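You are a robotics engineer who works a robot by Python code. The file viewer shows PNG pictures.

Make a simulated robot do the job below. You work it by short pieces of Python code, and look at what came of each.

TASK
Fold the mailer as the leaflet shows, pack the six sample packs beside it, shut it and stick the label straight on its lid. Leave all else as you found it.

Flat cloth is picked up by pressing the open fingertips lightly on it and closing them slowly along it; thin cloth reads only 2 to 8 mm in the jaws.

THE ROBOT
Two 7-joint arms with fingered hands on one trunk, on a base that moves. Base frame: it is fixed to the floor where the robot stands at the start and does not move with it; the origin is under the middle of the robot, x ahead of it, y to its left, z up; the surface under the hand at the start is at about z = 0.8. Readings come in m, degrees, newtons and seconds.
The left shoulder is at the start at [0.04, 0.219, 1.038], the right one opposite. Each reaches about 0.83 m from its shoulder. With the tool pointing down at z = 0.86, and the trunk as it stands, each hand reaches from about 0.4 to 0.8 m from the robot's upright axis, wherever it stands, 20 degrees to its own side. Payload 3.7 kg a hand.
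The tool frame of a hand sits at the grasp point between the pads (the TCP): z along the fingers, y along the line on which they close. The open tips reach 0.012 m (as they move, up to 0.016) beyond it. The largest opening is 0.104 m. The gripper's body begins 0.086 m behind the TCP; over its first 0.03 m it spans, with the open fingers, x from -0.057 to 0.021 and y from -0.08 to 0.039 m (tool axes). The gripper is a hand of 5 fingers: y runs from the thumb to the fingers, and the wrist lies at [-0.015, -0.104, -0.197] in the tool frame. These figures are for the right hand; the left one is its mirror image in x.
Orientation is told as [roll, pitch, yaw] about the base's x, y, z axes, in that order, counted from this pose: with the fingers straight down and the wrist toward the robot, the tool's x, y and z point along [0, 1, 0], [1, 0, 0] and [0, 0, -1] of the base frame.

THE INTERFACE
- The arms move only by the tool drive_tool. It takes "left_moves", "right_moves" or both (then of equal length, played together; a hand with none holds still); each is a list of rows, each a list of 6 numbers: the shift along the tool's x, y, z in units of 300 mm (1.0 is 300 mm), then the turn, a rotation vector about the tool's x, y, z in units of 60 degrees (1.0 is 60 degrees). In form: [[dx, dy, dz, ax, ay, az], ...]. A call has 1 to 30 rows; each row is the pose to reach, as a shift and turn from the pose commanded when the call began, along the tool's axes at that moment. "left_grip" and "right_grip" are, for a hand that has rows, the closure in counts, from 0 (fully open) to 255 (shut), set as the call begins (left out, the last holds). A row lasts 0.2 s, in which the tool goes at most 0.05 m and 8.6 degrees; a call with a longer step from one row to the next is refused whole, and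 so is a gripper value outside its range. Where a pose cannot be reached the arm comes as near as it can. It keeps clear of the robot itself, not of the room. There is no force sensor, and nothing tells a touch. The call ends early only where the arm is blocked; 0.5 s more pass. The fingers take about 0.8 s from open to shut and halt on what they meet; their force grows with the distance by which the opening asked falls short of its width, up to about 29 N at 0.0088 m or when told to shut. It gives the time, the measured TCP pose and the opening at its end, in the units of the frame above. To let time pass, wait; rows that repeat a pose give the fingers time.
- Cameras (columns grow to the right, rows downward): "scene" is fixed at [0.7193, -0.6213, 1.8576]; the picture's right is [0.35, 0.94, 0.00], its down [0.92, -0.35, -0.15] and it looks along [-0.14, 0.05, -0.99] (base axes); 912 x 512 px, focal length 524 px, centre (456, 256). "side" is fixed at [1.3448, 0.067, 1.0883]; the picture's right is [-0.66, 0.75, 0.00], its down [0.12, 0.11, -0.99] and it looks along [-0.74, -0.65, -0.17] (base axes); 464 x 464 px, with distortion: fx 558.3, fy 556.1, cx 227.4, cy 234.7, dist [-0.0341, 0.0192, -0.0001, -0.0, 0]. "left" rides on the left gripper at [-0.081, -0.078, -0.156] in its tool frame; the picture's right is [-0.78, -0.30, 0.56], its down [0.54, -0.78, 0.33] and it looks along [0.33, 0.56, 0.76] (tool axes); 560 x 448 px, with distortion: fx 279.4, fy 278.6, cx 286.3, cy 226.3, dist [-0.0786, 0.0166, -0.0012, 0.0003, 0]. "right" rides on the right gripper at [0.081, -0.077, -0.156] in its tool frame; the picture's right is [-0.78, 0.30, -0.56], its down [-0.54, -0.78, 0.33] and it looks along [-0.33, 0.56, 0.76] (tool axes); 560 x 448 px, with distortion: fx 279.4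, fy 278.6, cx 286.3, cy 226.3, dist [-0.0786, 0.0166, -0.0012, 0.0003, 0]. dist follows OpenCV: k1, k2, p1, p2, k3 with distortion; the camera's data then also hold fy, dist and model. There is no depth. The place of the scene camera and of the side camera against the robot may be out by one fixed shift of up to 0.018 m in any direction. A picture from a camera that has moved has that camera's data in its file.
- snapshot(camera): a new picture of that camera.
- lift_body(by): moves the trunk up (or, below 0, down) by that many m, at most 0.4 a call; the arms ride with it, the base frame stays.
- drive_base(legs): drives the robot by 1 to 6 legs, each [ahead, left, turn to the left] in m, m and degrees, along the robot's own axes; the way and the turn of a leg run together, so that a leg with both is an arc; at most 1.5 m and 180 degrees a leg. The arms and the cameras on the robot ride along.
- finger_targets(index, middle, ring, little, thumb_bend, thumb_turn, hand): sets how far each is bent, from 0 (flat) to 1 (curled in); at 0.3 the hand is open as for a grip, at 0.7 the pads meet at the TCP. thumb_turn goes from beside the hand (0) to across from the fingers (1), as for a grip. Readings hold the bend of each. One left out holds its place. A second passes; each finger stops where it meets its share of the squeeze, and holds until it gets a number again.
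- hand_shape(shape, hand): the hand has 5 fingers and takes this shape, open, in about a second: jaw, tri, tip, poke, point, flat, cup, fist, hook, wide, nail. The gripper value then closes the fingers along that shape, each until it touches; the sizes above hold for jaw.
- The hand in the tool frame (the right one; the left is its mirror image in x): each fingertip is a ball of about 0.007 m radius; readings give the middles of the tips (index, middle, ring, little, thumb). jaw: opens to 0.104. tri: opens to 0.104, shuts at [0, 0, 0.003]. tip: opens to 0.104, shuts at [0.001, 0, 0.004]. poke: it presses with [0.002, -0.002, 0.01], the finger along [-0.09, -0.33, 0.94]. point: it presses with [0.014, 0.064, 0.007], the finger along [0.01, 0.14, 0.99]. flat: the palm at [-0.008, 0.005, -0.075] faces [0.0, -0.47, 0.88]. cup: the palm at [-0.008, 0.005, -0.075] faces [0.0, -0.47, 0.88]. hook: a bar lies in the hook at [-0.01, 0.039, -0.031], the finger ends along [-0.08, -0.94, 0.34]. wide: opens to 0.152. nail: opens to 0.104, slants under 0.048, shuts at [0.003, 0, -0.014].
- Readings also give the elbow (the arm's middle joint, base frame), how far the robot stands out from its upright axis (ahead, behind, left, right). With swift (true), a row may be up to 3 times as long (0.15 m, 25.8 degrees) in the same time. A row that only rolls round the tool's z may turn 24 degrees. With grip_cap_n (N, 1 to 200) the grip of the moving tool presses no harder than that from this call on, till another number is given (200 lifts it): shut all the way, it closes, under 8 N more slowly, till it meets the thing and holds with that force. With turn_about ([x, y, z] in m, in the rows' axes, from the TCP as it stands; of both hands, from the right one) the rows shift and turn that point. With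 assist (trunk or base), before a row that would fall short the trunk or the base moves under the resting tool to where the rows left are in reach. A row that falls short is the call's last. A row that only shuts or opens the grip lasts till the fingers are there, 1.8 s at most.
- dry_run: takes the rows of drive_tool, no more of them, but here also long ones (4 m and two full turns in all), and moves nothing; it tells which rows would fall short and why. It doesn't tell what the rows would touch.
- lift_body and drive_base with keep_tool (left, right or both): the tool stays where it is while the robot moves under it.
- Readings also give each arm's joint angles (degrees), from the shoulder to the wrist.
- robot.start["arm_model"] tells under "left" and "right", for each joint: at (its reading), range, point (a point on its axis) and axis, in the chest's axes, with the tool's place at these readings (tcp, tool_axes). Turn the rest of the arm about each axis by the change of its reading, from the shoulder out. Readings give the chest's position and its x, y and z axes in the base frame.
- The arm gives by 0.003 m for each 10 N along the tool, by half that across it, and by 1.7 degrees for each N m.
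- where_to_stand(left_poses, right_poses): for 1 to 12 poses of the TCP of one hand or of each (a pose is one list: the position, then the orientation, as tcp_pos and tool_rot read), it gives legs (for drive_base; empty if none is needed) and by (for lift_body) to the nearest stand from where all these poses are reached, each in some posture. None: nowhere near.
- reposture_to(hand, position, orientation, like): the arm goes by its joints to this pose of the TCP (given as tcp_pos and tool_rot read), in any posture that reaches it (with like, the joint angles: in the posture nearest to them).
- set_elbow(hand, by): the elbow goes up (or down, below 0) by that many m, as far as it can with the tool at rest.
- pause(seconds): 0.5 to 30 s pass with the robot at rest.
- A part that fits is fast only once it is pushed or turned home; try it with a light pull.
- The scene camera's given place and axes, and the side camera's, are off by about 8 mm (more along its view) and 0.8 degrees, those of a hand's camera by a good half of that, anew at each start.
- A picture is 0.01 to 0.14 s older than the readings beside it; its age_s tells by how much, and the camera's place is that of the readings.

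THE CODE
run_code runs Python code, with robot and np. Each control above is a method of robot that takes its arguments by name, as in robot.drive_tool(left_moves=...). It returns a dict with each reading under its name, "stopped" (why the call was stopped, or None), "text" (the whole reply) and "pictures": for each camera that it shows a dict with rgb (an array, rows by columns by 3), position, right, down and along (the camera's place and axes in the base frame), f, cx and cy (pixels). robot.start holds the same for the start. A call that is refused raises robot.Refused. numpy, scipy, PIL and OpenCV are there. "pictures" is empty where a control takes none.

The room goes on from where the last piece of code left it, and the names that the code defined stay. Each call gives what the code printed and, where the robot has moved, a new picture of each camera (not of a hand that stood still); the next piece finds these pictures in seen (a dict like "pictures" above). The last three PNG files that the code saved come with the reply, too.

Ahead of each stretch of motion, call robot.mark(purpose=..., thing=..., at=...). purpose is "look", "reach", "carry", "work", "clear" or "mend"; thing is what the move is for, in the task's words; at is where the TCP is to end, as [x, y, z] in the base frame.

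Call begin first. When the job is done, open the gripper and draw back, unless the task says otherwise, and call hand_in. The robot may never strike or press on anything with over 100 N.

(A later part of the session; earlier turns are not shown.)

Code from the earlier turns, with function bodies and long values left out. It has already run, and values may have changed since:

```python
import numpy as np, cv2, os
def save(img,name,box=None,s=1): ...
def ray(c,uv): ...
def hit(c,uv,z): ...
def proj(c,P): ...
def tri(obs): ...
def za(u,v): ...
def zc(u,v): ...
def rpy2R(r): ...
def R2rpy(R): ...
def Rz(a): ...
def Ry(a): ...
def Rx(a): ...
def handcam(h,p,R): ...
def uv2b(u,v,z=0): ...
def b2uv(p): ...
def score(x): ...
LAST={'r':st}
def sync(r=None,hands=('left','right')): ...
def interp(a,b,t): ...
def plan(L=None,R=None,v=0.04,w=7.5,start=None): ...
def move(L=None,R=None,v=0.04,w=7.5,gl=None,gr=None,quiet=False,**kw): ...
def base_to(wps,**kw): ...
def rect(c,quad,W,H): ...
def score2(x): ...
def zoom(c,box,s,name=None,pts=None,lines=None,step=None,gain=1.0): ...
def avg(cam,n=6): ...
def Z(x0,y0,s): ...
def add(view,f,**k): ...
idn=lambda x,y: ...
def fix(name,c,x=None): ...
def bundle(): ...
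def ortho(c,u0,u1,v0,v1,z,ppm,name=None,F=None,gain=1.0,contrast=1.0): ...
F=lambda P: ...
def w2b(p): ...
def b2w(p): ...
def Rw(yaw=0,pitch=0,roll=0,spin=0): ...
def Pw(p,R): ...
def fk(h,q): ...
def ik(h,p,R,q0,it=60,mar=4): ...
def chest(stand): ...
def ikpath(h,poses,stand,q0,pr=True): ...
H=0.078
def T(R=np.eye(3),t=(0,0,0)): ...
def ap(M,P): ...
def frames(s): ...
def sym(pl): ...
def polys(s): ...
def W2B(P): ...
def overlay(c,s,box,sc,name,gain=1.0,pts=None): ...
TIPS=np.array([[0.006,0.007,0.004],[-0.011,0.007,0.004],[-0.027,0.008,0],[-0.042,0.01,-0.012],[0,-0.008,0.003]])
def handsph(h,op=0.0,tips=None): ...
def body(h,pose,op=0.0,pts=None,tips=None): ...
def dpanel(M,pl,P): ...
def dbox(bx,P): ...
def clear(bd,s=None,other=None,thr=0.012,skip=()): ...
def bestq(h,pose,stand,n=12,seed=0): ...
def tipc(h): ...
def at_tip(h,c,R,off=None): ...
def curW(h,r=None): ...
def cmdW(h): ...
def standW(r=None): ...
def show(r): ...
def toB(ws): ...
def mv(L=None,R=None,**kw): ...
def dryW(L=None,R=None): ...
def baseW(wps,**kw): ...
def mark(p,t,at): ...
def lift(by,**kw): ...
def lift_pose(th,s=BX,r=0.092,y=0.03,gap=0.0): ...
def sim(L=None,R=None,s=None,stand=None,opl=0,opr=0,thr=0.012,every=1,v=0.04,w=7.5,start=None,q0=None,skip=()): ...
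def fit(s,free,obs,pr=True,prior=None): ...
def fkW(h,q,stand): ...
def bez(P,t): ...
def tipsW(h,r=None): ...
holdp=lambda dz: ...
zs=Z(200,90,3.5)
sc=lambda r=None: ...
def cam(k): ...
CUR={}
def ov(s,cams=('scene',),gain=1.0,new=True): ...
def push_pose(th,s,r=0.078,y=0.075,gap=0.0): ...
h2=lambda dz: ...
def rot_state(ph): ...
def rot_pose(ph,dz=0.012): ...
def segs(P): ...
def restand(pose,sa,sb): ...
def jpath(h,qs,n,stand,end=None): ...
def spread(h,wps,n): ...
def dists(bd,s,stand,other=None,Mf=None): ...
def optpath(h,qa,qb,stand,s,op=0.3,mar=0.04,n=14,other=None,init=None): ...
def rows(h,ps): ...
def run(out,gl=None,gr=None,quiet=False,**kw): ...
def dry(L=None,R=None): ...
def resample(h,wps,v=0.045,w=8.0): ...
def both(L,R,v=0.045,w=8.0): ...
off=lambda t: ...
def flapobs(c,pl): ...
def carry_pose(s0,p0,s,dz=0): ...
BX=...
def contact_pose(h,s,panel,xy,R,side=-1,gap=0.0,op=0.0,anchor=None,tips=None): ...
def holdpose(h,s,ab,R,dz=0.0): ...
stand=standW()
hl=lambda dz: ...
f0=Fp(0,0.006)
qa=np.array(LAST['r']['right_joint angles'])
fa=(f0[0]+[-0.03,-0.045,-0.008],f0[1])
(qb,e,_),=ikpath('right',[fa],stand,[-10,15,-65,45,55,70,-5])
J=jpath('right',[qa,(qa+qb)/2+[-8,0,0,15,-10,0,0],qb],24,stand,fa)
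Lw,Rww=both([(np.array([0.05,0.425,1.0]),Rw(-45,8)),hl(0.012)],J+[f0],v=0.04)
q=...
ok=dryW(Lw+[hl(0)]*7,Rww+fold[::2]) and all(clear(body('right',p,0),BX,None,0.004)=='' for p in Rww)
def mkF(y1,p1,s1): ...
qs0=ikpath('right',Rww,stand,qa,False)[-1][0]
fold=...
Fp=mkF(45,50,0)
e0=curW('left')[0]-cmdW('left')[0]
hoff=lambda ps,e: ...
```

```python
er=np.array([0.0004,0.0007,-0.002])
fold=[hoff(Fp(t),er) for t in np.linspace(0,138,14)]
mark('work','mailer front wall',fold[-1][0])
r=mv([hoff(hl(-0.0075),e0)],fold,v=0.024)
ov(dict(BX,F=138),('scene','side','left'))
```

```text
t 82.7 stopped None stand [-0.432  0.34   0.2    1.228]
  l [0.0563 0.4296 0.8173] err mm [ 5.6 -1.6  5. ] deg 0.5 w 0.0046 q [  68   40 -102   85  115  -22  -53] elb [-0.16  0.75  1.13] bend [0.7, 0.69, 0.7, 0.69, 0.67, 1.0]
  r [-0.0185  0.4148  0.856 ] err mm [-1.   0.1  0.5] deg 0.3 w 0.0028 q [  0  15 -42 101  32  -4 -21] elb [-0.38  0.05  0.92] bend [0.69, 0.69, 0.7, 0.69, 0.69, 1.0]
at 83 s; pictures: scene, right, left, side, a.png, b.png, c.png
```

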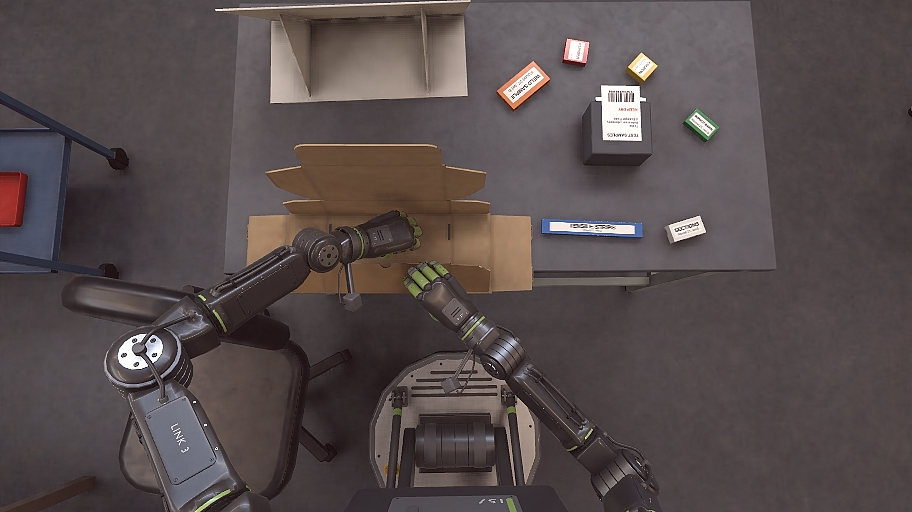

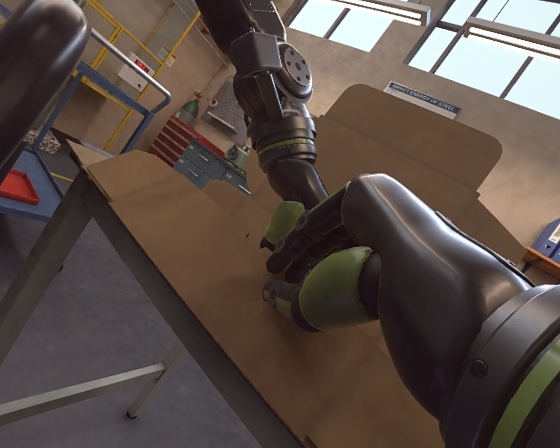

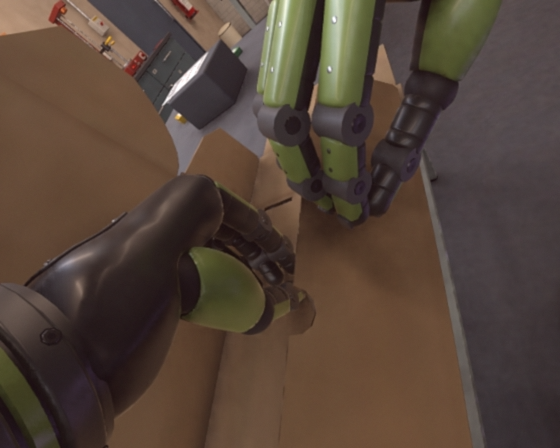

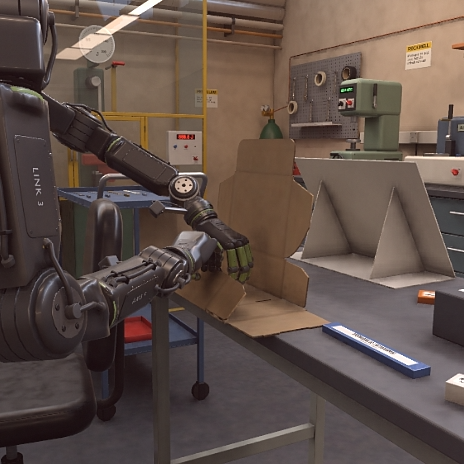

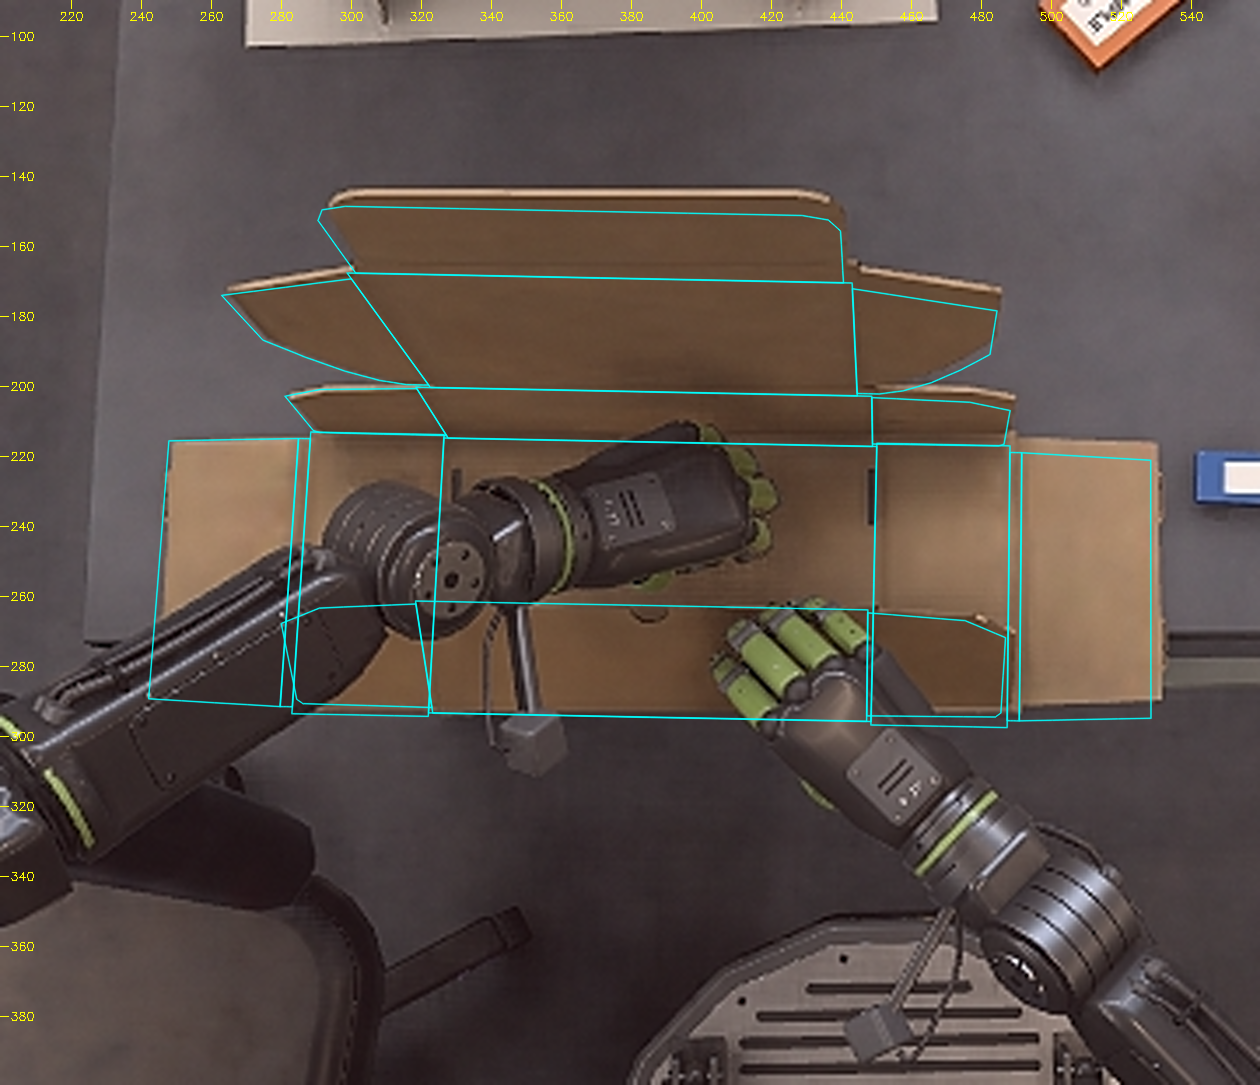

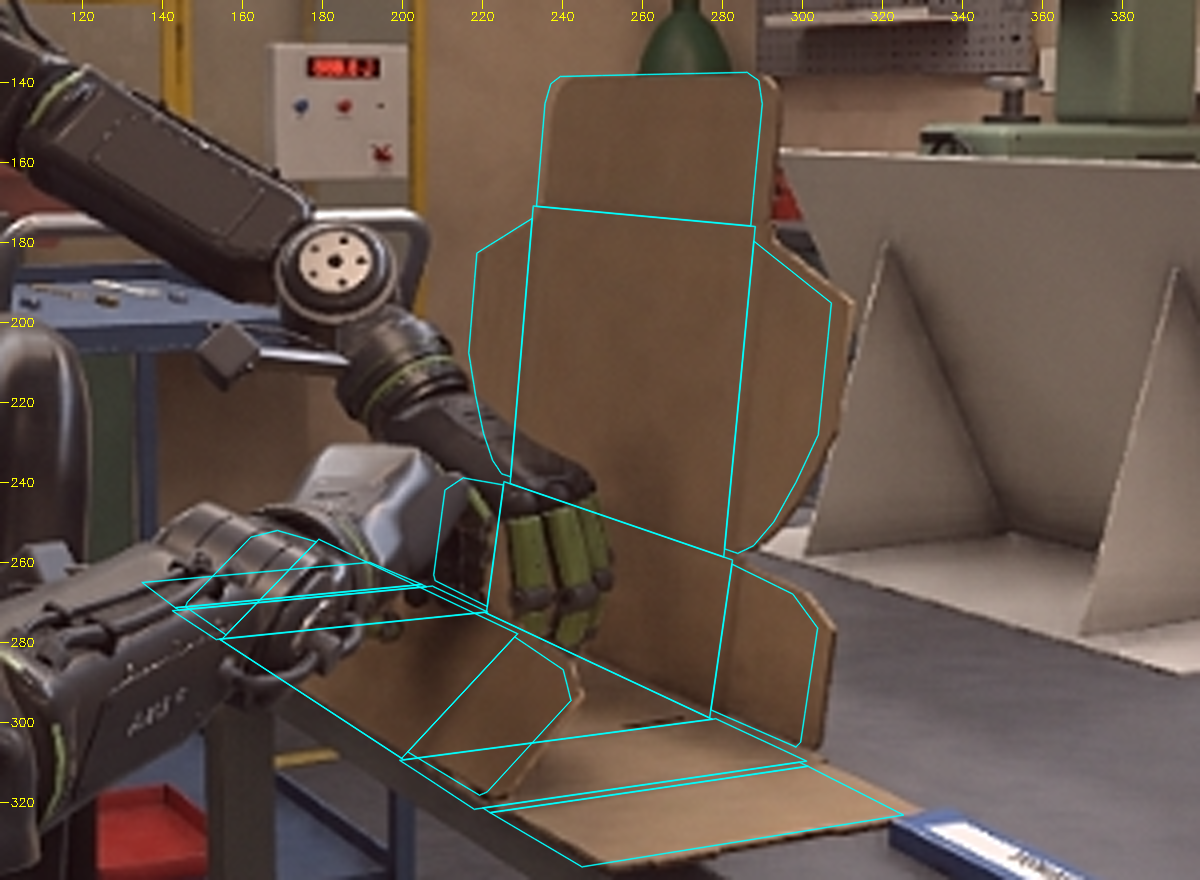

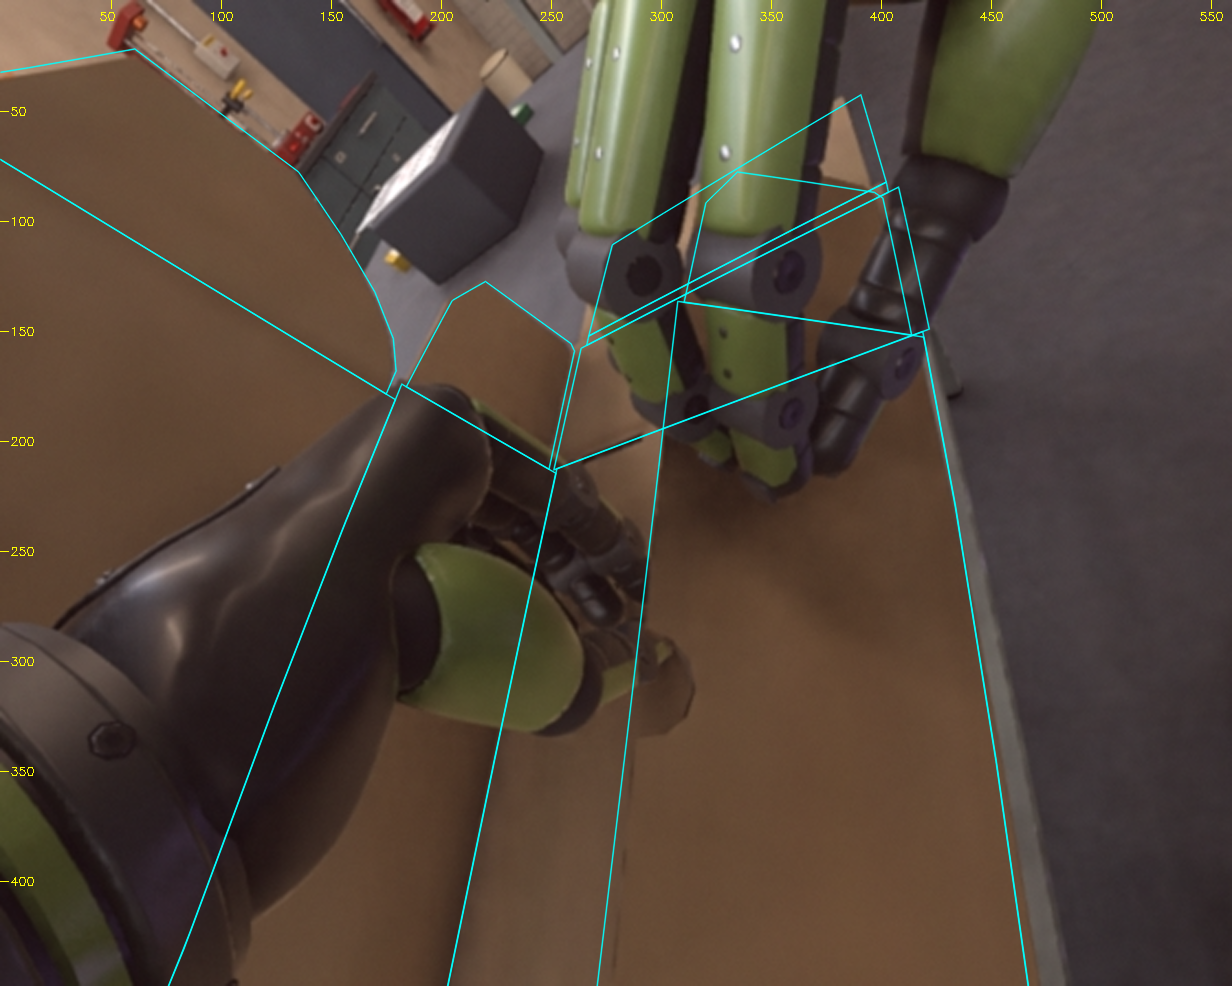

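```python
c=CUR['scene'];zd=Z(100,120,4);zh=Z(0,0,2.2);d_=CUR['side']
BX=fit(dict(BX,F=132),['X','Y','yaw','F','K','lid'],flapobs(c,[(171,438),None,(1157,443),(1159,698)])+[(c,'dR',(.069,.129),zs(1001,288)),(c,'dL',(.069,-.129),zs(229,287)),(c,'eKR',(.077,.061),zs(1015,397)),(c,'eFR',(.077,-.061),zs(1014,632)),(d_,'eFR',(.077,-.061),zd(584,694)),(d_,'eKR',(.077,.061),zd(836,624)),(CUR['left'],'F',[(H,-.1),(H,.1)],zh(615,960))])
mark('work','mailer front wall',Fp(139)[0])
r=mv(None,[hoff(Fp(140),er)],v=0.008)
c=cam('side');overlay(c,dict(BX,F=138),(100,120,400,340),4,'c.png')
mark('clear','mailer front wall',Fp(80,0.012)[0])
R1=Fp(138)[1]
back=[contact_pose('right',dict(BX,F=t),'F',(0.056,0.055+y),R1,gap=g) for t,y,g in((120,0,0.001),(102,0.005,0.003),(84,0.02,0.012))]
r=mv(None,back,v=0.024)
ov(dict(BX,F=88),('scene','side'))
```

```text
{'X': 0.0399, 'Y': 0.4648, 'yaw': 359.8, 'F': 131.7, 'K': 80.6, 'lid': 1.8} res [79.1  0.6  2.1  1.5  1.3  0.1  1.4  0.6  0.9  1.1]
t 83.6 stopped None stand [-0.431  0.34   0.2    1.228]
  l [0.0572 0.4284 0.8185] err mm [ 6.5 -2.9  6.2] deg 0.5 w 0.0002 q [  68   40 -102   85  115  -22  -53] elb [-0.16  0.75  1.13] bend [0.7, 0.69, 0.7, 0.69, 0.71, 1.0]
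  r [-0.0128  0.4065  0.8568] err mm [ 0.9 -0.5  3.2] deg 0.3 w 0.0029 q [  2  17 -43 101  33  -4 -21] elb [-0.37  0.04  0.92] bend [0.69, 0.7, 0.63, 0.69, 0.69, 1.0]
t 85.3 stopped None stand [-0.433  0.341  0.2    1.23 ]
  l [0.0539 0.4289 0.8165] err mm [ 3.2 -2.3  4.2] deg 0.4 w 0.0048 q [  68   40 -102   85  115  -22  -53] elb [-0.16  0.75  1.13] bend [0.7, 0.69, 0.7, 0.69, 0.67, 1.0]
  r [-0.0962  0.3909  0.8618] err mm [-0.   2.9  6.1] deg 1.1 w 0.0021 q [-13  21 -42 112  29  -1 -23] elb [-0.44  0.02  0.93] bend [0.69, 0.71, 0.68, 0.69, 0.69, 1.0]
at 85 s; pictures: scene, right, side, c.png, a.png, b.png
```

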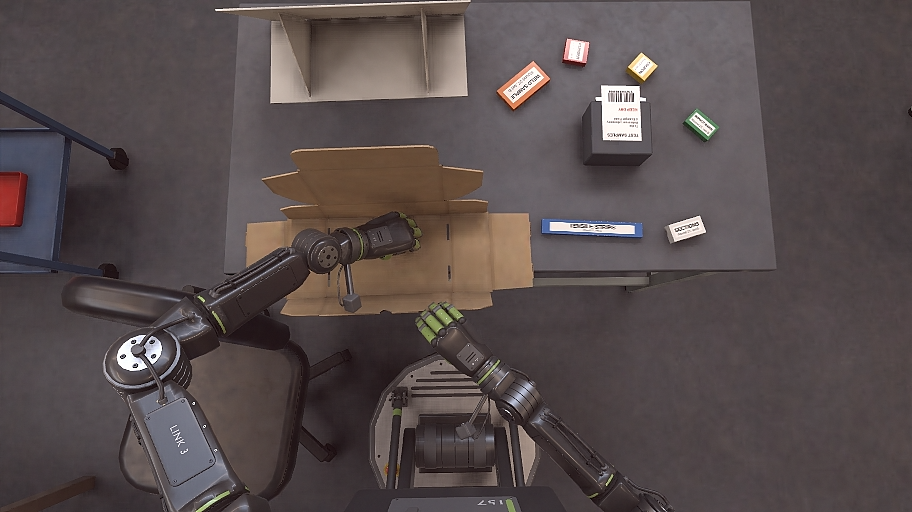

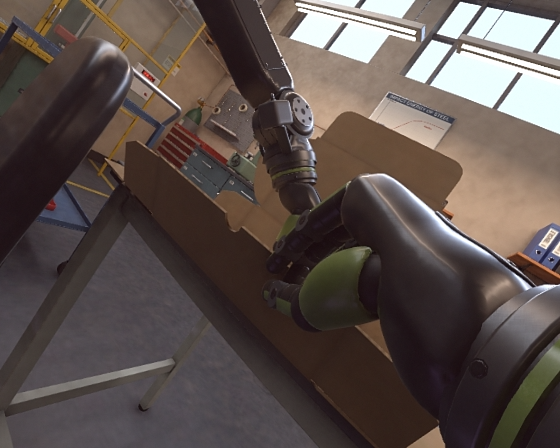

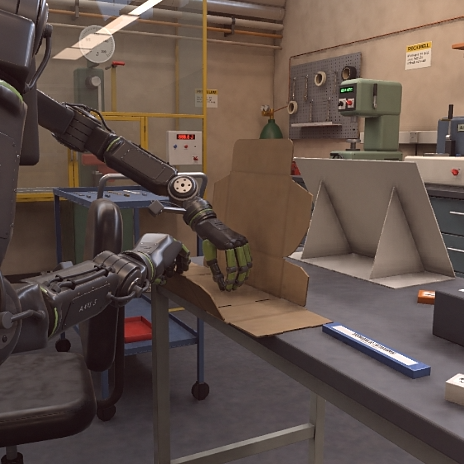

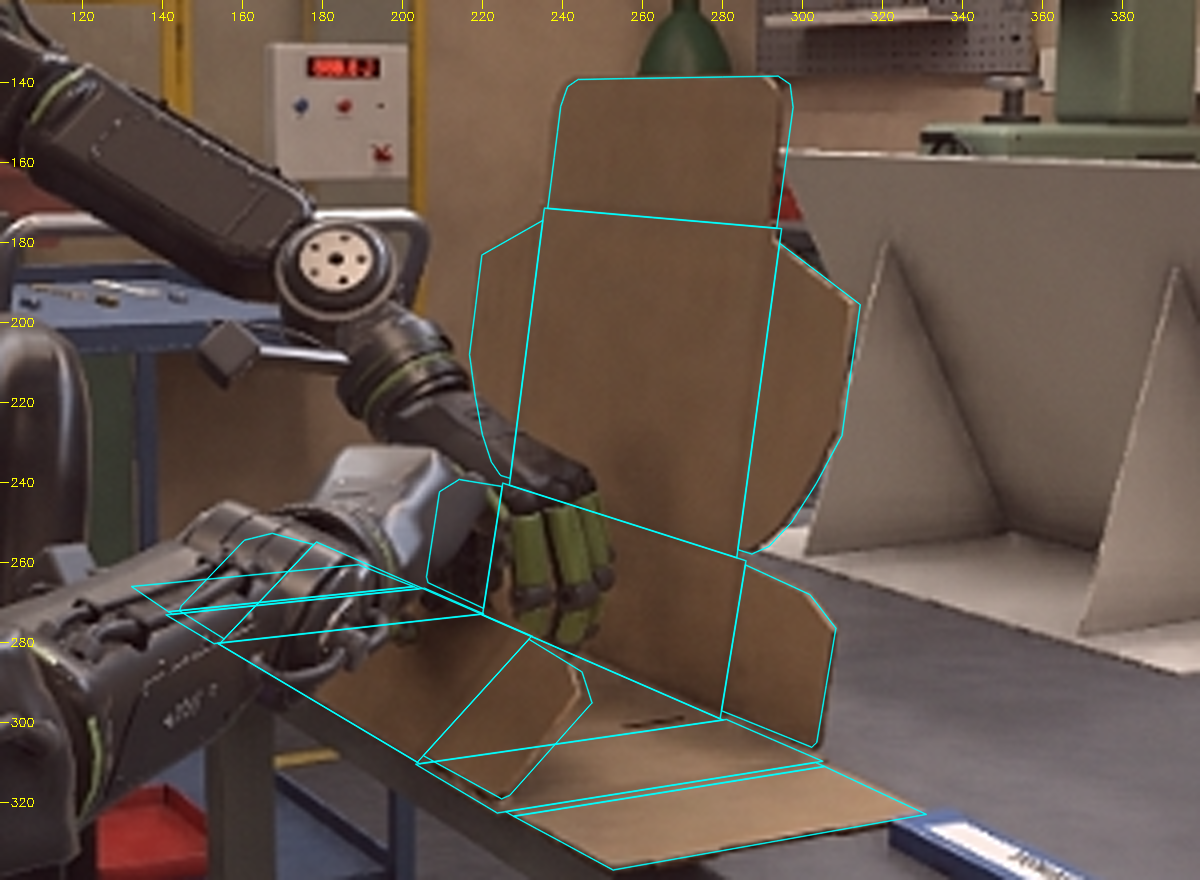

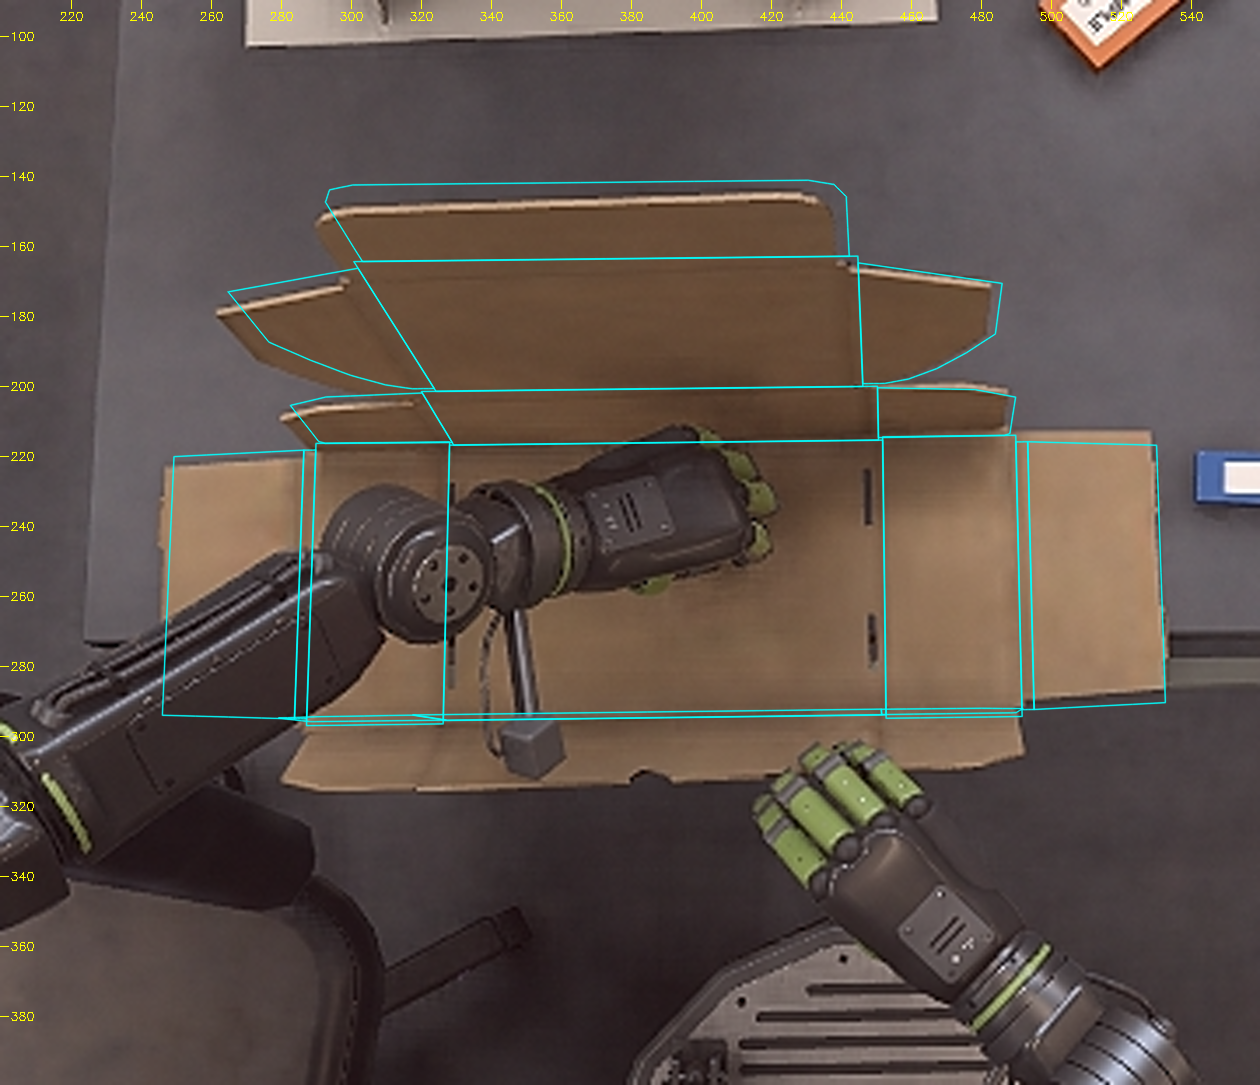

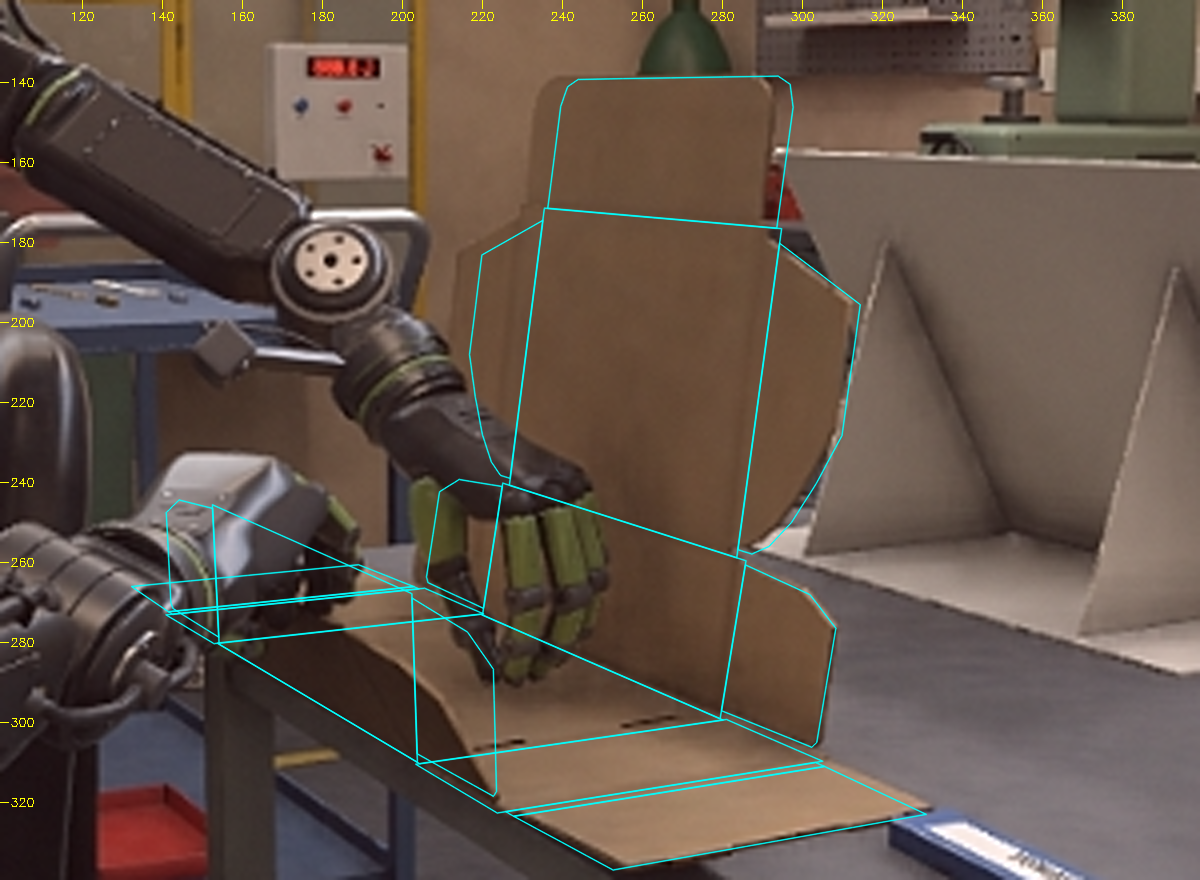

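```python
print(tipsW('right'))
p0,R_=cmdW('right')
mark('mend','mailer front wall',p0+[0.01,0,0.06])
r=mv(None,[(p0+[0.012,0,0.03],R_),(p0+[0.012,-0.005,0.06],R_)],v=0.015)
ov(dict(BX,F=85),('scene','side'))
```

```text
[[-0.0945  0.4008  0.8652]
 [-0.0866  0.3862  0.864 ]
 [-0.0709  0.3763  0.8695]
 [-0.0678  0.3604  0.8781]
 [-0.0989  0.3878  0.8517]]
t 87.6 stopped None stand [-0.433  0.339  0.2    1.23 ]
  l [0.0517 0.4273 0.8164] err mm [ 0.9 -3.9  4.1] deg 0.3 w 0.0037 q [  68   41 -102   85  115  -22  -52] elb [-0.16  0.75  1.13] bend [0.7, 0.69, 0.7, 0.69, 0.68, 1.0]
  r [-0.0826  0.3831  0.9136] err mm [ 1.6  0.1 -2.1] deg 0.4 w 0.0025 q [-15  17 -34 122  33 -15 -27] elb [-0.46  0.04  0.93] bend [0.69, 0.69, 0.69, 0.69, 0.69, 1.0]
at 88 s; pictures: scene, right, side, a.png, b.png
```

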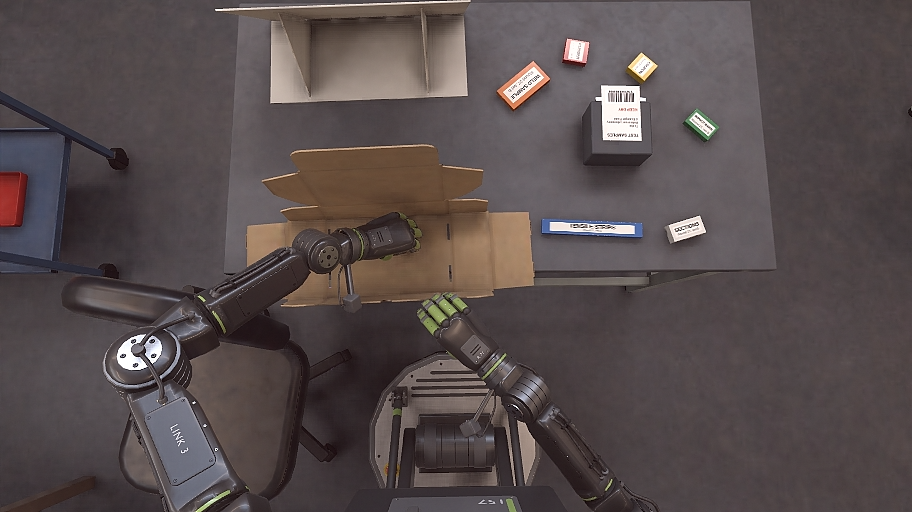

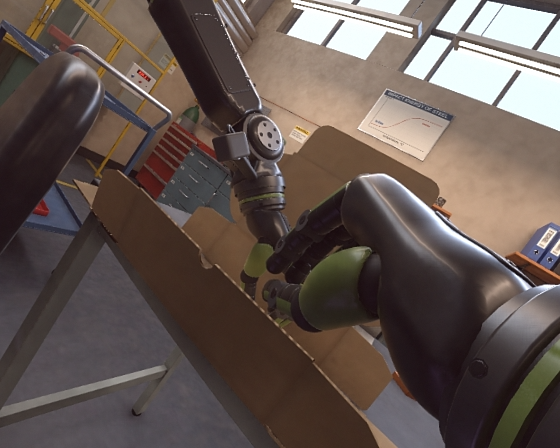

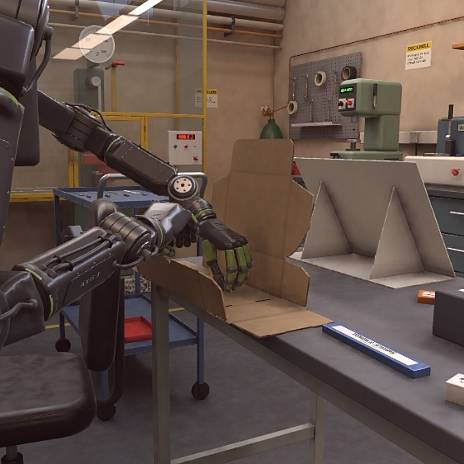

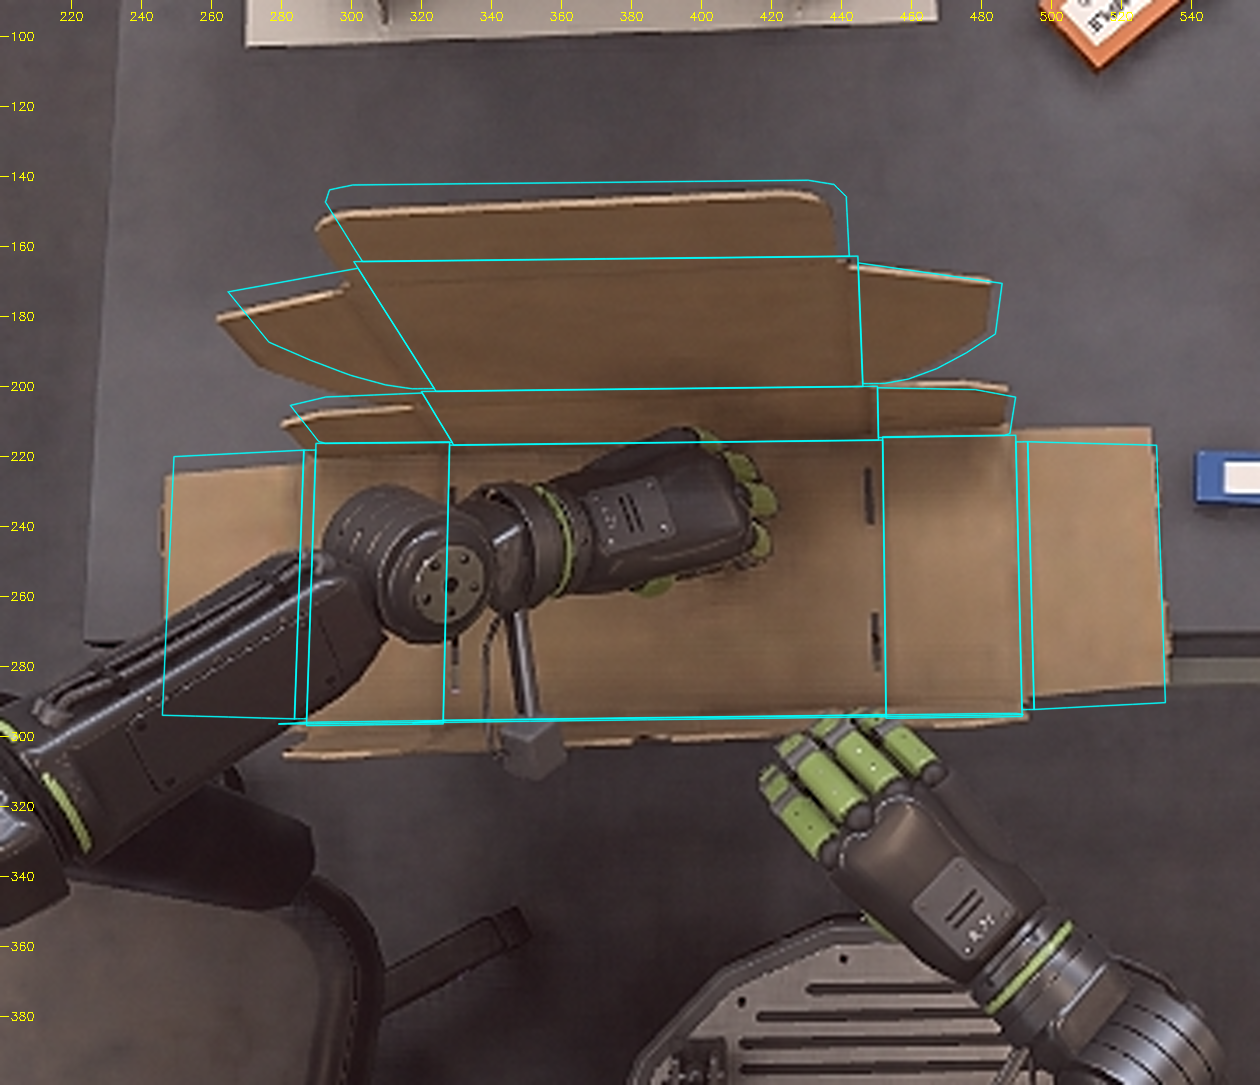

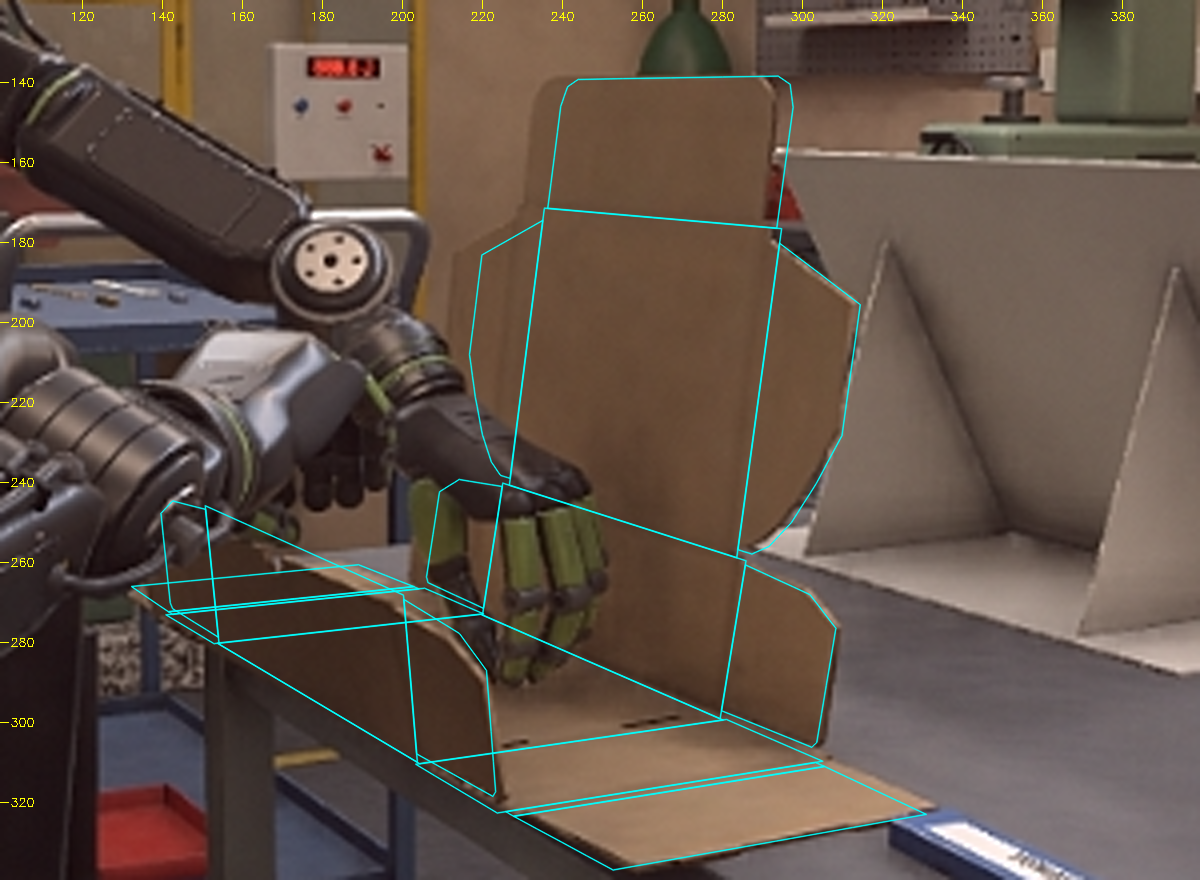

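```python
c=CUR['scene'];d_=CUR['side']
BX=fit(dict(BX,F=76),['X','Y','yaw','F','K','lid'],flapobs(c,[None,(166,477),(1150,427),(1166,684)])+[(c,'dR',(.069,.129),zs(992,281)),(c,'dL',(.069,-.129),zs(218,318)),(c,'eKR',(.077,.061),zs(1008,388)),(c,'eKL',(.077,-.061),zs(281,424)),(c,'eFL',(.077,.061),zs(285,755)),(c,'eFR',(.077,-.061),zs(1026,718)),(d_,'eFR',(.077,-.061),zd(484,680)),(d_,'eKR',(.077,.061),zd(840,628))])
ang=lambda:BX['yaw']-360
Fq=lambda th,gap=0.0:contact_pose('right',dict(BX,F=th),'F',(0.052,0.04),Rw(yaw=ang()+6,pitch=48-0.35*(th-76),roll=14),gap=gap)
path=[Fq(76,0.012)]+[Fq(t) for t in np.linspace(84,145,7)]
for p,t in zip(path,[76]+list(np.linspace(84,145,7))):
    M=frames(dict(BX,F=t))['F'];tp=(TIPS@p[1].T+p[0]-M[:3,3])@M[:3,:3];print(round(t),p[0].round(3),(tp[:,0]*1000).round(),(tp[:,2]*1000).round(),clear(body('right',p),dict(BX,F=t),body('left',curW('left')),0.01),'|',clear(body('left',curW('left')),dict(BX,F=t),None,0.01,('base','table')))
p0,R_=cmdW('right')
pre=[(path[0][0]+[-0.012,-0.01,0.025],path[0][1])]
ok=dryW(None,pre+path)
if ok:
    mark('mend','mailer front wall',path[-1][0])
    r=mv(None,[hoff(p,[0.0005,0.0005,-0.002]) for p in pre+path],v=0.022)
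    ov(dict(BX,F=140),('scene','side','left'))
```

```text
{'X': 0.0393, 'Y': 0.4654, 'yaw': 362.0, 'F': 76.0, 'K': 82.6, 'lid': 1.1} res [0.5 0.3 0.6 0.  0.4 0.1 0.4 0.5 0.5 1.  1. ]
76 [-0.085  0.422  0.849] [56. 52. 52. 59. 47.] [-26. -22. -20. -21. -38.]  | 
84 [-0.066  0.422  0.856] [56. 52. 53. 60. 46.] [-14. -10.  -8.  -9. -25.] F/tip:0 F/fing:2 | 
94 [-0.057  0.423  0.859] [56. 53. 54. 61. 44.] [-15. -10.  -8. -10. -24.] F/tip:0 F/fing:5 | 
104 [-0.047  0.423  0.86 ] [55. 53. 55. 61. 43.] [-15. -10.  -8. -11. -23.] F/tip:0 F/fing:8 | 
114 [-0.037  0.423  0.86 ] [55. 54. 55. 62. 42.] [-15. -10.  -8. -12. -22.] F/tip:0 F/fing:10 | 
125 [-0.028  0.424  0.857] [55. 54. 56. 62. 42.] [-15. -10.  -8. -13. -20.] F/tip:0 | 
135 [-0.018  0.424  0.853] [55. 55. 57. 63. 41.] [-14.  -9.  -8. -13. -18.] F/tip:0 | 
145 [-0.01   0.424  0.847] [55. 55. 58. 63. 40.] [-14.  -9.  -8. -14. -16.] F/tip:0 other/fing:4 | F/thumb:6
DRY: every row is in reach
t 92.9 stopped None stand [-0.432  0.339  0.2    1.23 ]
  l [0.054  0.4291 0.817 ] err mm [ 3.2 -2.2  4.7] deg 0.3 w 0.0034 q [  68   41 -102   85  115  -22  -53] elb [-0.16  0.75  1.13] bend [0.7, 0.69, 0.7, 0.69, 0.68, 1.0]
  r [-0.011   0.4266  0.8509] err mm [-0.4  2.7  1.8] deg 0.1 w 0.0026 q [ 19  12 -66 106 -26 -62  71] elb [-0.28  0.07  0.94] bend [0.69, 0.7, 0.71, 0.69, 0.69, 1.0]
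at 93 s; pictures: scene, right, side, a.png, b.png, c.png
```

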